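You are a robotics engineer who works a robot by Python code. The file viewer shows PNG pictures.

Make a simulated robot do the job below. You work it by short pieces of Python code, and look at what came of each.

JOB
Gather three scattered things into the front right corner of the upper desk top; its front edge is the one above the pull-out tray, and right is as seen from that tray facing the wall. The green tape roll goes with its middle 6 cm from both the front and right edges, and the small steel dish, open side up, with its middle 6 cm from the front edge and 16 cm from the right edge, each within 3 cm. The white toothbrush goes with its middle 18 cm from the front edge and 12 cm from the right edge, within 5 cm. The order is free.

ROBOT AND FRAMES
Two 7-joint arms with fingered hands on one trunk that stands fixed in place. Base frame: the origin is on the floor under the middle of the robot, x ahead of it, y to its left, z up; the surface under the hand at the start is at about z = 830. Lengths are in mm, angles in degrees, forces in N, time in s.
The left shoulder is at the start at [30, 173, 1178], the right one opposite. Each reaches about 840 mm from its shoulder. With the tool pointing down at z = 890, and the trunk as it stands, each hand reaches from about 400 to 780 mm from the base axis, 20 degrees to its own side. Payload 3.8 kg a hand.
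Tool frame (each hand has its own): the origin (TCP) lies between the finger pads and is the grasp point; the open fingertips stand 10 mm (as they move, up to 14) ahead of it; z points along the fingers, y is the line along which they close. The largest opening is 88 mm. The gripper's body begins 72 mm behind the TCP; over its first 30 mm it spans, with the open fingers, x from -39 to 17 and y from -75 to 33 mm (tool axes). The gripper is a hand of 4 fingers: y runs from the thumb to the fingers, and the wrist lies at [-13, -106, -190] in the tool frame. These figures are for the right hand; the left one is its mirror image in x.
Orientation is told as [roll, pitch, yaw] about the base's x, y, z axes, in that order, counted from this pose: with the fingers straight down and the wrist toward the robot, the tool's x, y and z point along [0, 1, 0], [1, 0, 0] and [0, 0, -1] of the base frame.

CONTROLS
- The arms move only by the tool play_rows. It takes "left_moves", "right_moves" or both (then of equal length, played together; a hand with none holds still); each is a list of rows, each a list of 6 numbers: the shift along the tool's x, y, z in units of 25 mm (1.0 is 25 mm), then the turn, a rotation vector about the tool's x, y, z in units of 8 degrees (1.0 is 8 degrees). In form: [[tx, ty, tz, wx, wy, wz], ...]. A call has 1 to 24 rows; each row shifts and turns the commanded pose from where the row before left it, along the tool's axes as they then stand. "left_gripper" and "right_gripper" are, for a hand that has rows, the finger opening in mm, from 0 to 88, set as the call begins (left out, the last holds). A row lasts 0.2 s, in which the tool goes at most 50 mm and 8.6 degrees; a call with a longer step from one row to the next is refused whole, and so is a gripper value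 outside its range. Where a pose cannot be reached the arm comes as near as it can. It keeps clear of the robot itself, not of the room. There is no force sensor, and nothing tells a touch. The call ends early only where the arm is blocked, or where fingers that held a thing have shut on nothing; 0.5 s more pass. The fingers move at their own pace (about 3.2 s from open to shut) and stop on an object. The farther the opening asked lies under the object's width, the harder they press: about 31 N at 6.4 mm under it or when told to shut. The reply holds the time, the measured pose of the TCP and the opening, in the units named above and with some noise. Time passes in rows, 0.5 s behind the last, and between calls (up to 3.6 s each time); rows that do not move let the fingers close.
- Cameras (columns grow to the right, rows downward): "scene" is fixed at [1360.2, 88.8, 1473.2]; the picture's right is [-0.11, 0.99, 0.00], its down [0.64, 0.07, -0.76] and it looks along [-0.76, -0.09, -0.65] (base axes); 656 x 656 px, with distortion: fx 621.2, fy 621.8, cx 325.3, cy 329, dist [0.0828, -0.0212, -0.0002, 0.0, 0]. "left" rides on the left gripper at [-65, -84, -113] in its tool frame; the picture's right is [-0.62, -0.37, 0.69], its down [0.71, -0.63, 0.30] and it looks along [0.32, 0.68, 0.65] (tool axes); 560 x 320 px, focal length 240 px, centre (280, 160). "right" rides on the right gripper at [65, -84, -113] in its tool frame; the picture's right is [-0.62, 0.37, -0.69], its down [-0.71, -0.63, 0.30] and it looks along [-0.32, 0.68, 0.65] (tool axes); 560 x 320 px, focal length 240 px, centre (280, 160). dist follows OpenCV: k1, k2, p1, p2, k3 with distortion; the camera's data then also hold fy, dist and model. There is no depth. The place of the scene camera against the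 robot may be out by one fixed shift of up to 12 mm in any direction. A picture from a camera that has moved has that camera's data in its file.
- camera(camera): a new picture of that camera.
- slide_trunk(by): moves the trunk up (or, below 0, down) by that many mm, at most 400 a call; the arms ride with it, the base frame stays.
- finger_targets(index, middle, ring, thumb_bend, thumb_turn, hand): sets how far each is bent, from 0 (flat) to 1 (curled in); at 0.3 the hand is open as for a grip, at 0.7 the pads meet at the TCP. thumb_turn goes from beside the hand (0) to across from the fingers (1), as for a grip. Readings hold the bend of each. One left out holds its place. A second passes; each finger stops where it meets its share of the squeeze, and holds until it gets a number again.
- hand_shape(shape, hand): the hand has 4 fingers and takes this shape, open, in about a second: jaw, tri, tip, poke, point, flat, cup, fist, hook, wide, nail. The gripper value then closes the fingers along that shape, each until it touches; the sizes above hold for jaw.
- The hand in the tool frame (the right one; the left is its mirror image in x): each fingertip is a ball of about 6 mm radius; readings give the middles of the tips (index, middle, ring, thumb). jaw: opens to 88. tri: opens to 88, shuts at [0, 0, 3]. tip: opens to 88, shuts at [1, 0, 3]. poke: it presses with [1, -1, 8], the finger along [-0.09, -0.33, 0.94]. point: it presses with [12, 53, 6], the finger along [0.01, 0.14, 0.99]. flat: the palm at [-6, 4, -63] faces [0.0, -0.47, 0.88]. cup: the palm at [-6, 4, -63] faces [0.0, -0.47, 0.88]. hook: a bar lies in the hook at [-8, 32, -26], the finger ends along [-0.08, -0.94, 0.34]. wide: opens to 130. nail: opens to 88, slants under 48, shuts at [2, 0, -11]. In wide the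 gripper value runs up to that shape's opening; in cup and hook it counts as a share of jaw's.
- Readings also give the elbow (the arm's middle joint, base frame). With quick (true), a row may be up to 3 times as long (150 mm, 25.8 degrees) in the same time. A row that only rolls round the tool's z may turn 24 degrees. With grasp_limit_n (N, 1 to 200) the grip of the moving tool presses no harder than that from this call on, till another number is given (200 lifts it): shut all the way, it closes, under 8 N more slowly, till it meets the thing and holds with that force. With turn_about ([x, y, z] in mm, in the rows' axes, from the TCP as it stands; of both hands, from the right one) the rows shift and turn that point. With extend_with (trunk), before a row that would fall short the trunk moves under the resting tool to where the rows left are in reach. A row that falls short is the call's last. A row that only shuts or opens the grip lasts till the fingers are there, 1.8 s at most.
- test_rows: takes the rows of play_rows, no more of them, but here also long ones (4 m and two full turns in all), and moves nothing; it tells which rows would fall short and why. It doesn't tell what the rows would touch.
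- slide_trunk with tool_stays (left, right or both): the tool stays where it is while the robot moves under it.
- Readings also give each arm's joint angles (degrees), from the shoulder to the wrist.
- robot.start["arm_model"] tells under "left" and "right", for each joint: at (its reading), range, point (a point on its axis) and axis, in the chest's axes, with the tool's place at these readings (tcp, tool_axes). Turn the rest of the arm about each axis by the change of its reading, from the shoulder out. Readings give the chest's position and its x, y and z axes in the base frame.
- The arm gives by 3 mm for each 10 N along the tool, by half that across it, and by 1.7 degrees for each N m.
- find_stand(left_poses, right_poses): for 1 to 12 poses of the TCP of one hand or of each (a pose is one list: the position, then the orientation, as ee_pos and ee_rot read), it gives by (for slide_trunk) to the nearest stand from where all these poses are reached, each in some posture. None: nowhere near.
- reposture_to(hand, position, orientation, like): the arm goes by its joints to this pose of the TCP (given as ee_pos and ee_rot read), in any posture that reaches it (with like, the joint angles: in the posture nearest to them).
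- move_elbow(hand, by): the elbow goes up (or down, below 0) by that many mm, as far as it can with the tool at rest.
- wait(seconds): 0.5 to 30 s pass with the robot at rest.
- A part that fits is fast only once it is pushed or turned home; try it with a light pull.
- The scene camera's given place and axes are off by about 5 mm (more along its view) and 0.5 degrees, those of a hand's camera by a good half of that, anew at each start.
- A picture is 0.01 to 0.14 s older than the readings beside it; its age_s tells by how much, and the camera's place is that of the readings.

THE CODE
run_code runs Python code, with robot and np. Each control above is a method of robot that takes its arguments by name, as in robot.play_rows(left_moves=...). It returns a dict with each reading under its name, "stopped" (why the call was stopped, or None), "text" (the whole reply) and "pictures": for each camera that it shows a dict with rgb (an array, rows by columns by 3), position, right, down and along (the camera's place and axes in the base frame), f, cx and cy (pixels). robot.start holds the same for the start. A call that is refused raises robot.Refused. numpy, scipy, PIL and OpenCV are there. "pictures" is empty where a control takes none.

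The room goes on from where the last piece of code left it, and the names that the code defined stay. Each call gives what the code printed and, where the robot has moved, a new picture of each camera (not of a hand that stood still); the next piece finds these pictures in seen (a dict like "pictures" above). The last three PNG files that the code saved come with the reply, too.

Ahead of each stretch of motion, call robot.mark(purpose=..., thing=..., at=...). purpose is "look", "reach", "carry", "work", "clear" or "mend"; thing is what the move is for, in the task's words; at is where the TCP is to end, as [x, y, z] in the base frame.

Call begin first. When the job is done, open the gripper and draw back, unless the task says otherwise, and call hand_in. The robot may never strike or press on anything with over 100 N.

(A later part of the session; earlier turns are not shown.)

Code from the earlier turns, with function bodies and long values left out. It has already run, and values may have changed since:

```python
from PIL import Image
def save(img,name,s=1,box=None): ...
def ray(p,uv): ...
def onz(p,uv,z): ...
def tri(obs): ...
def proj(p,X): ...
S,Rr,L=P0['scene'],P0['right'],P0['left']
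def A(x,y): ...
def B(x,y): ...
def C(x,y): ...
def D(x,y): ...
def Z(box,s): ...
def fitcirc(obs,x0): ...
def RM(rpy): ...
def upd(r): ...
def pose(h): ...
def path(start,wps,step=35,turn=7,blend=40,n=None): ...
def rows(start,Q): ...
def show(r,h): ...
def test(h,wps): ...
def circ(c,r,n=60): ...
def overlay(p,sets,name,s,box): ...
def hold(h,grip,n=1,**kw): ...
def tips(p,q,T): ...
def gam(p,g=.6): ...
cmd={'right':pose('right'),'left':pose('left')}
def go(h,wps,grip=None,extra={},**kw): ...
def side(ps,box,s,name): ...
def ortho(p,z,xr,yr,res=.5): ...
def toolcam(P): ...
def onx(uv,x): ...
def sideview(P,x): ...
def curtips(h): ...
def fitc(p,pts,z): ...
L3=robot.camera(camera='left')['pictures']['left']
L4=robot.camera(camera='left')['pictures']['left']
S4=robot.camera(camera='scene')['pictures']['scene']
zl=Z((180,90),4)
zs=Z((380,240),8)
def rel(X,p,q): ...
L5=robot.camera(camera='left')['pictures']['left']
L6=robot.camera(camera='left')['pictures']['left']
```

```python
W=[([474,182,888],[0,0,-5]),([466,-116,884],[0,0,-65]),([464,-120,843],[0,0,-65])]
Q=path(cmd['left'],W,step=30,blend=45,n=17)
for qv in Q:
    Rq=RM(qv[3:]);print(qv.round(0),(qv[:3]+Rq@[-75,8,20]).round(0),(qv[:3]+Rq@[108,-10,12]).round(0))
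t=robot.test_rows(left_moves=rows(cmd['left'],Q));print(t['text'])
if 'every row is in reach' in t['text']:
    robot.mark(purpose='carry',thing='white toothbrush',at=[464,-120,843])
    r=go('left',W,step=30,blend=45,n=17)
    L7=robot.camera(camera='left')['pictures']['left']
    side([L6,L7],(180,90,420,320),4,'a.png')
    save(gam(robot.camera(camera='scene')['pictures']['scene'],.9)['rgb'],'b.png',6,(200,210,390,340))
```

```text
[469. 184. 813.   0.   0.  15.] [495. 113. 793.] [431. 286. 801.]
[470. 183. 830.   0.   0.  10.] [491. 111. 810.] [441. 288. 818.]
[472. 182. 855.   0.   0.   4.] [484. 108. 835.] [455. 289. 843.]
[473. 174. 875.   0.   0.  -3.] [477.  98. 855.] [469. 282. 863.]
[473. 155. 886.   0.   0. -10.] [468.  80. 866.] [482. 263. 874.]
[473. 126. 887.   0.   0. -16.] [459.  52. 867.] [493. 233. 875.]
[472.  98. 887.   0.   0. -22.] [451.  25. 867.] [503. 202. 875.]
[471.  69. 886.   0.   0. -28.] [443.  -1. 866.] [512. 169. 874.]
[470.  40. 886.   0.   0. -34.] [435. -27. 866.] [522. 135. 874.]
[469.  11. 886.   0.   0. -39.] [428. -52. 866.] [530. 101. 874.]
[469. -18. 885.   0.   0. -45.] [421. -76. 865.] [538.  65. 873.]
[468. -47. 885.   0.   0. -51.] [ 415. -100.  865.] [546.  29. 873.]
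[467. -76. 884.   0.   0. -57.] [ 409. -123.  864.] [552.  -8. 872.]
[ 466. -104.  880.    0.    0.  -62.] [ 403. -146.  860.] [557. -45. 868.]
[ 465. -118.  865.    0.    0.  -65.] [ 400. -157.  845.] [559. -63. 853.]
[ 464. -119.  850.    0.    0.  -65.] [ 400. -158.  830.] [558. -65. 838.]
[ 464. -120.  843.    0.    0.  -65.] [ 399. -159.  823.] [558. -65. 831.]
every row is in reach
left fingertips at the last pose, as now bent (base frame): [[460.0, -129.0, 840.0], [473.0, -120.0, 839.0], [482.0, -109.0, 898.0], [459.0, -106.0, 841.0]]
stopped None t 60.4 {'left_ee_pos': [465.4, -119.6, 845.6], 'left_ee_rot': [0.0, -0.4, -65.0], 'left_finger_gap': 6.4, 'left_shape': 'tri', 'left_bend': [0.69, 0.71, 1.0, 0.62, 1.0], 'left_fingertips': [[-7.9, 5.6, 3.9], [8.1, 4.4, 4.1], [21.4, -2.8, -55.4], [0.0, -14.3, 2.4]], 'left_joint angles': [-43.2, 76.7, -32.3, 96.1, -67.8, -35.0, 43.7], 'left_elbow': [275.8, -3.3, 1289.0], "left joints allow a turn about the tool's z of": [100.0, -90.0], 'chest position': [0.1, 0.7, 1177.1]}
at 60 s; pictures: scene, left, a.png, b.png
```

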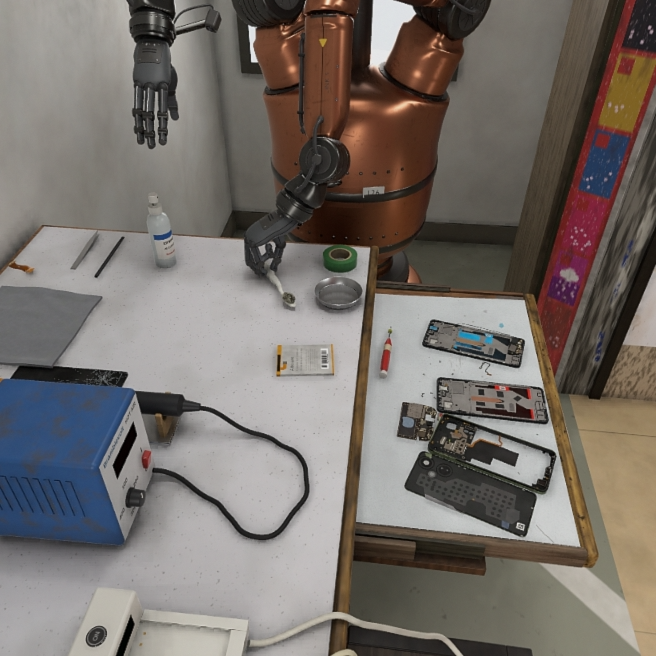

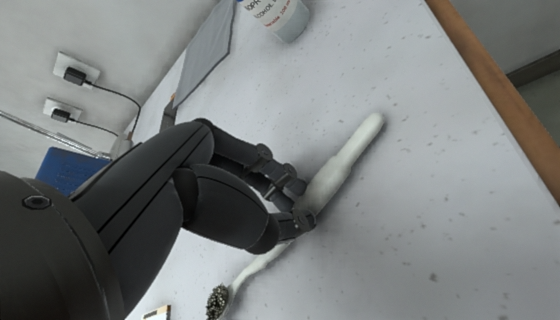

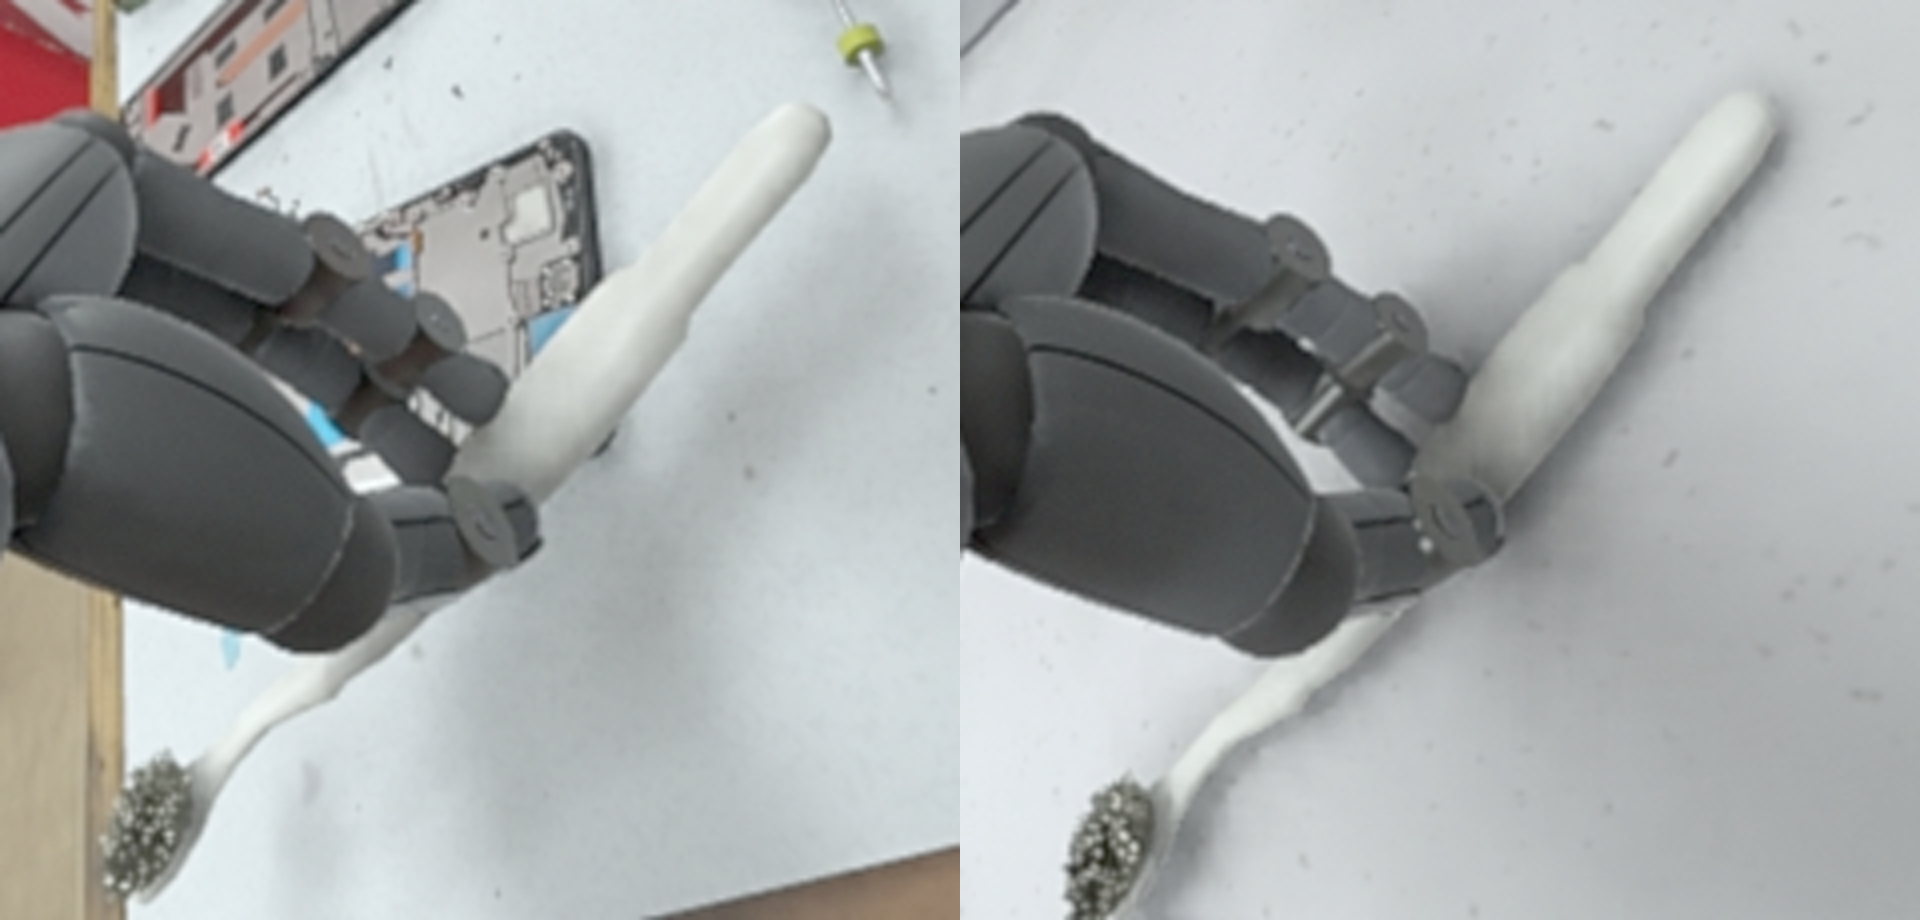

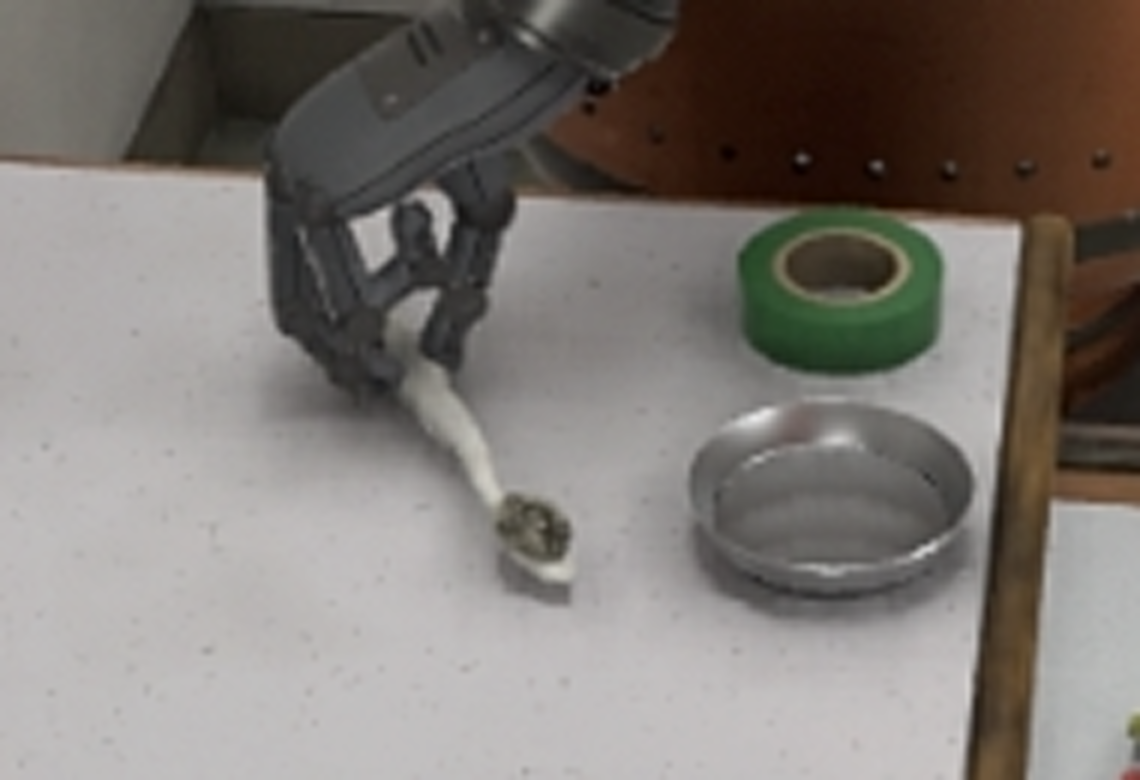

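```python
robot.mark(purpose='clear',thing='white toothbrush',at=[490,190,1050])
r=hold('left',36)
r=go('left',[([465,-117,925],[0,0,-65]),([490,190,1050],[0,0,-5])],grip=88,step=38,blend=50)
SF=robot.camera(camera='scene')['pictures']['scene']
overlay(SF,[circ([415,9.5,847],30.5),circ([519,10,845],40),circ([476,-111,834],50),np.array([[476,-111,834]])],'a.png',6,(200,210,390,340))
d=np.abs(SF['rgb'].astype(float)-S['rgb']).max(2);Image.fromarray(np.clip(d*3,0,255).astype(np.uint8)).save('b.png')
```

```text
stopped None t 61.6 {'left_ee_pos': [464.8, -120.7, 842.1], 'left_ee_rot': [-0.1, 0.0, -65.0], 'left_finger_gap': 36.3, 'left_shape': 'tri', 'left_bend': [0.53, 0.54, 0.96, 0.54, 1.0], 'left_fingertips': [[-6.9, 23.7, 3.8], [8.0, 23.9, 3.4], [21.1, -5.7, -48.2], [-0.1, -26.5, 3.2]], 'left_joint angles': [-43.1, 77.0, -32.3, 96.1, -67.5, -35.0, 43.4], 'left_elbow': [276.1, -2.7, 1288.6], "left joints allow a turn about the tool's z of": [100.0, -90.0], 'chest position': [0.6, 0.4, 1176.9]}
stopped None t 64.8 {'left_ee_pos': [489.5, 191.9, 1049.4], 'left_ee_rot': [0.1, 0.0, -4.9], 'left_finger_gap': 82.6, 'left_shape': 'tri', 'left_bend': [0.3, 0.3, 0.95, 0.34, 0.98], 'left_fingertips': [[-7.1, 49.1, 1.7], [7.6, 48.4, 3.1], [21.1, -6.0, -47.1], [-1.1, -50.6, 0.9]], 'left_joint angles': [-42.1, 31.6, -54.5, 122.2, -82.6, -11.6, 76.0], 'left_elbow': [188.8, 166.5, 1460.4], "left joints allow a turn about the tool's z of": [330.0, -210.0], 'chest position': [0.4, 0.6, 1177.1]}
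at 65 s; pictures: scene, left, a.png, b.png
```

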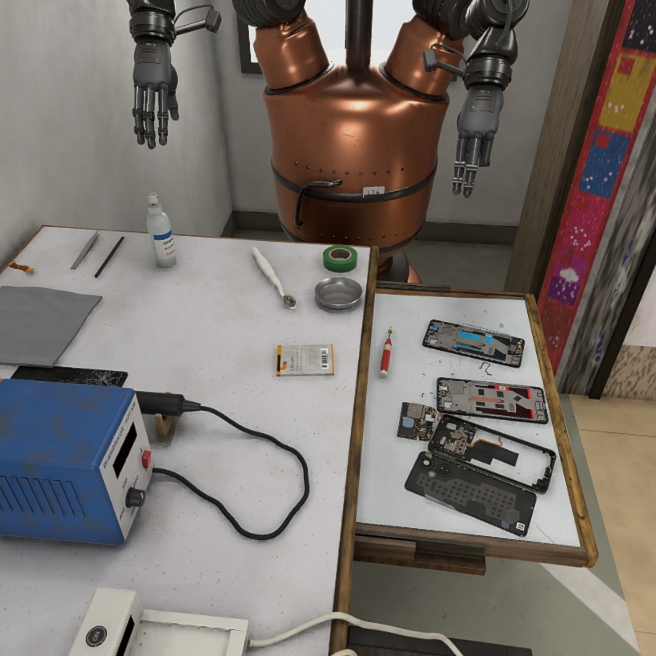

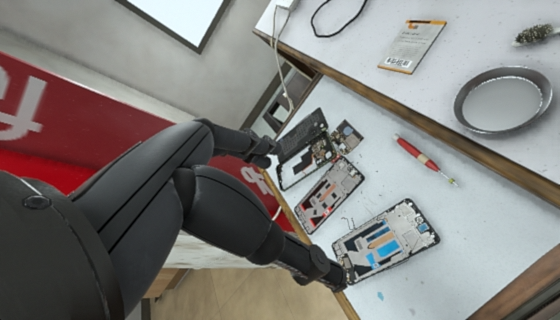

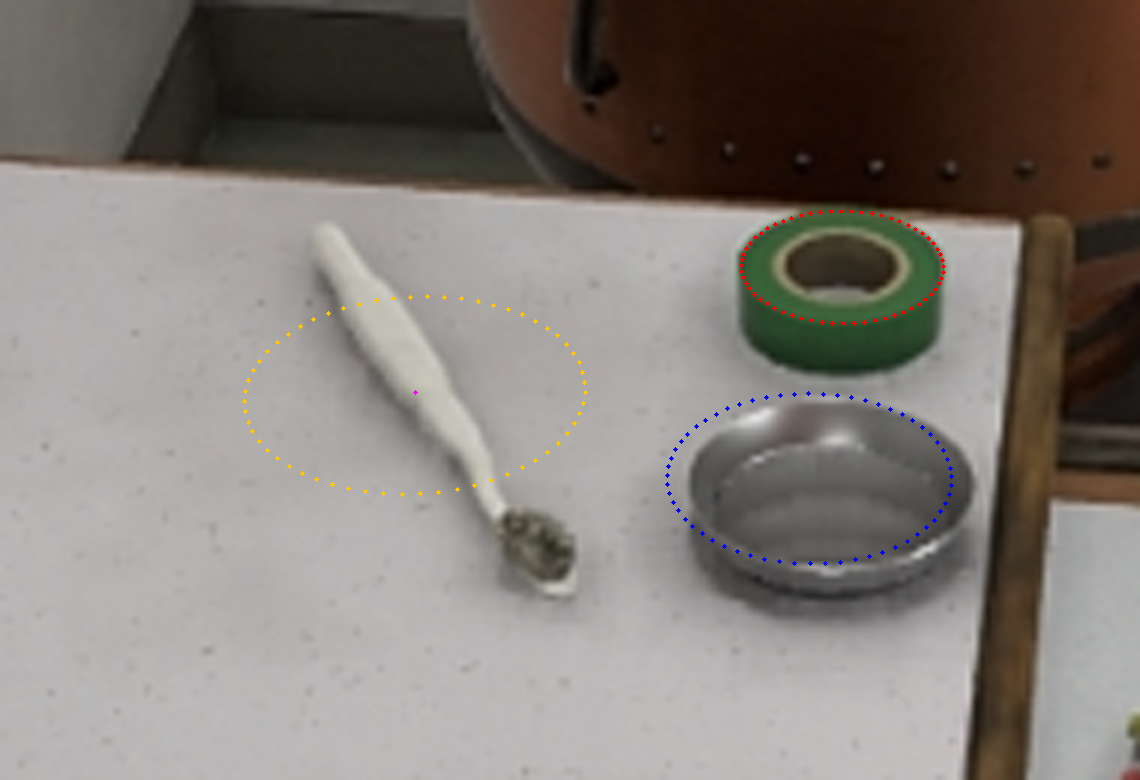

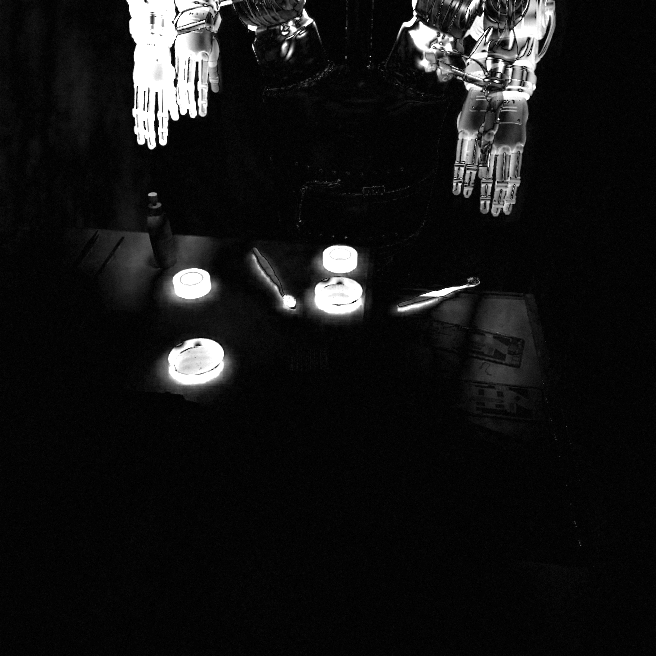

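```python
zf=Z((200,210),6)
tp=onz(SF,zf(841,266),847.5);ds=fitc(SF,[zf(*u) for u in [(688,485),(830,398),(974,485),(830,574),(735,423),(930,423)]],846)
tb=(onz(SF,zf(325,226),838)+onz(SF,zf(560,593),833))/2
cw=onz(SF,zf(1021,225),829.5);co=onz(SF,zf(1072,218),829.5);print(cw,co)
for n,X in(('tape',tp),('dish',ds),('brush',tb)):
    print(n,X.round(0),'front (white / outer trim)',round(cw[1]-X[1]),round(co[1]-X[1]),'right',round(X[0]-cw[0]),round(X[0]-co[0]))
```

```text
[359.71458976  61.13929591 829.5       ] [353.94534296  76.90429584 829.5       ]
tape [416.   9. 848.] front (white / outer trim) 52 68 right 56 62
dish [523.  17.  40.] front (white / outer trim) 44 60 right 164 169
brush [ 481. -104.  836.] front (white / outer trim) 165 181 right 121 127
at 65 s; pictures: none, as the robot has not moved
```

Request:
hand_in()

```text
Handed in.
```

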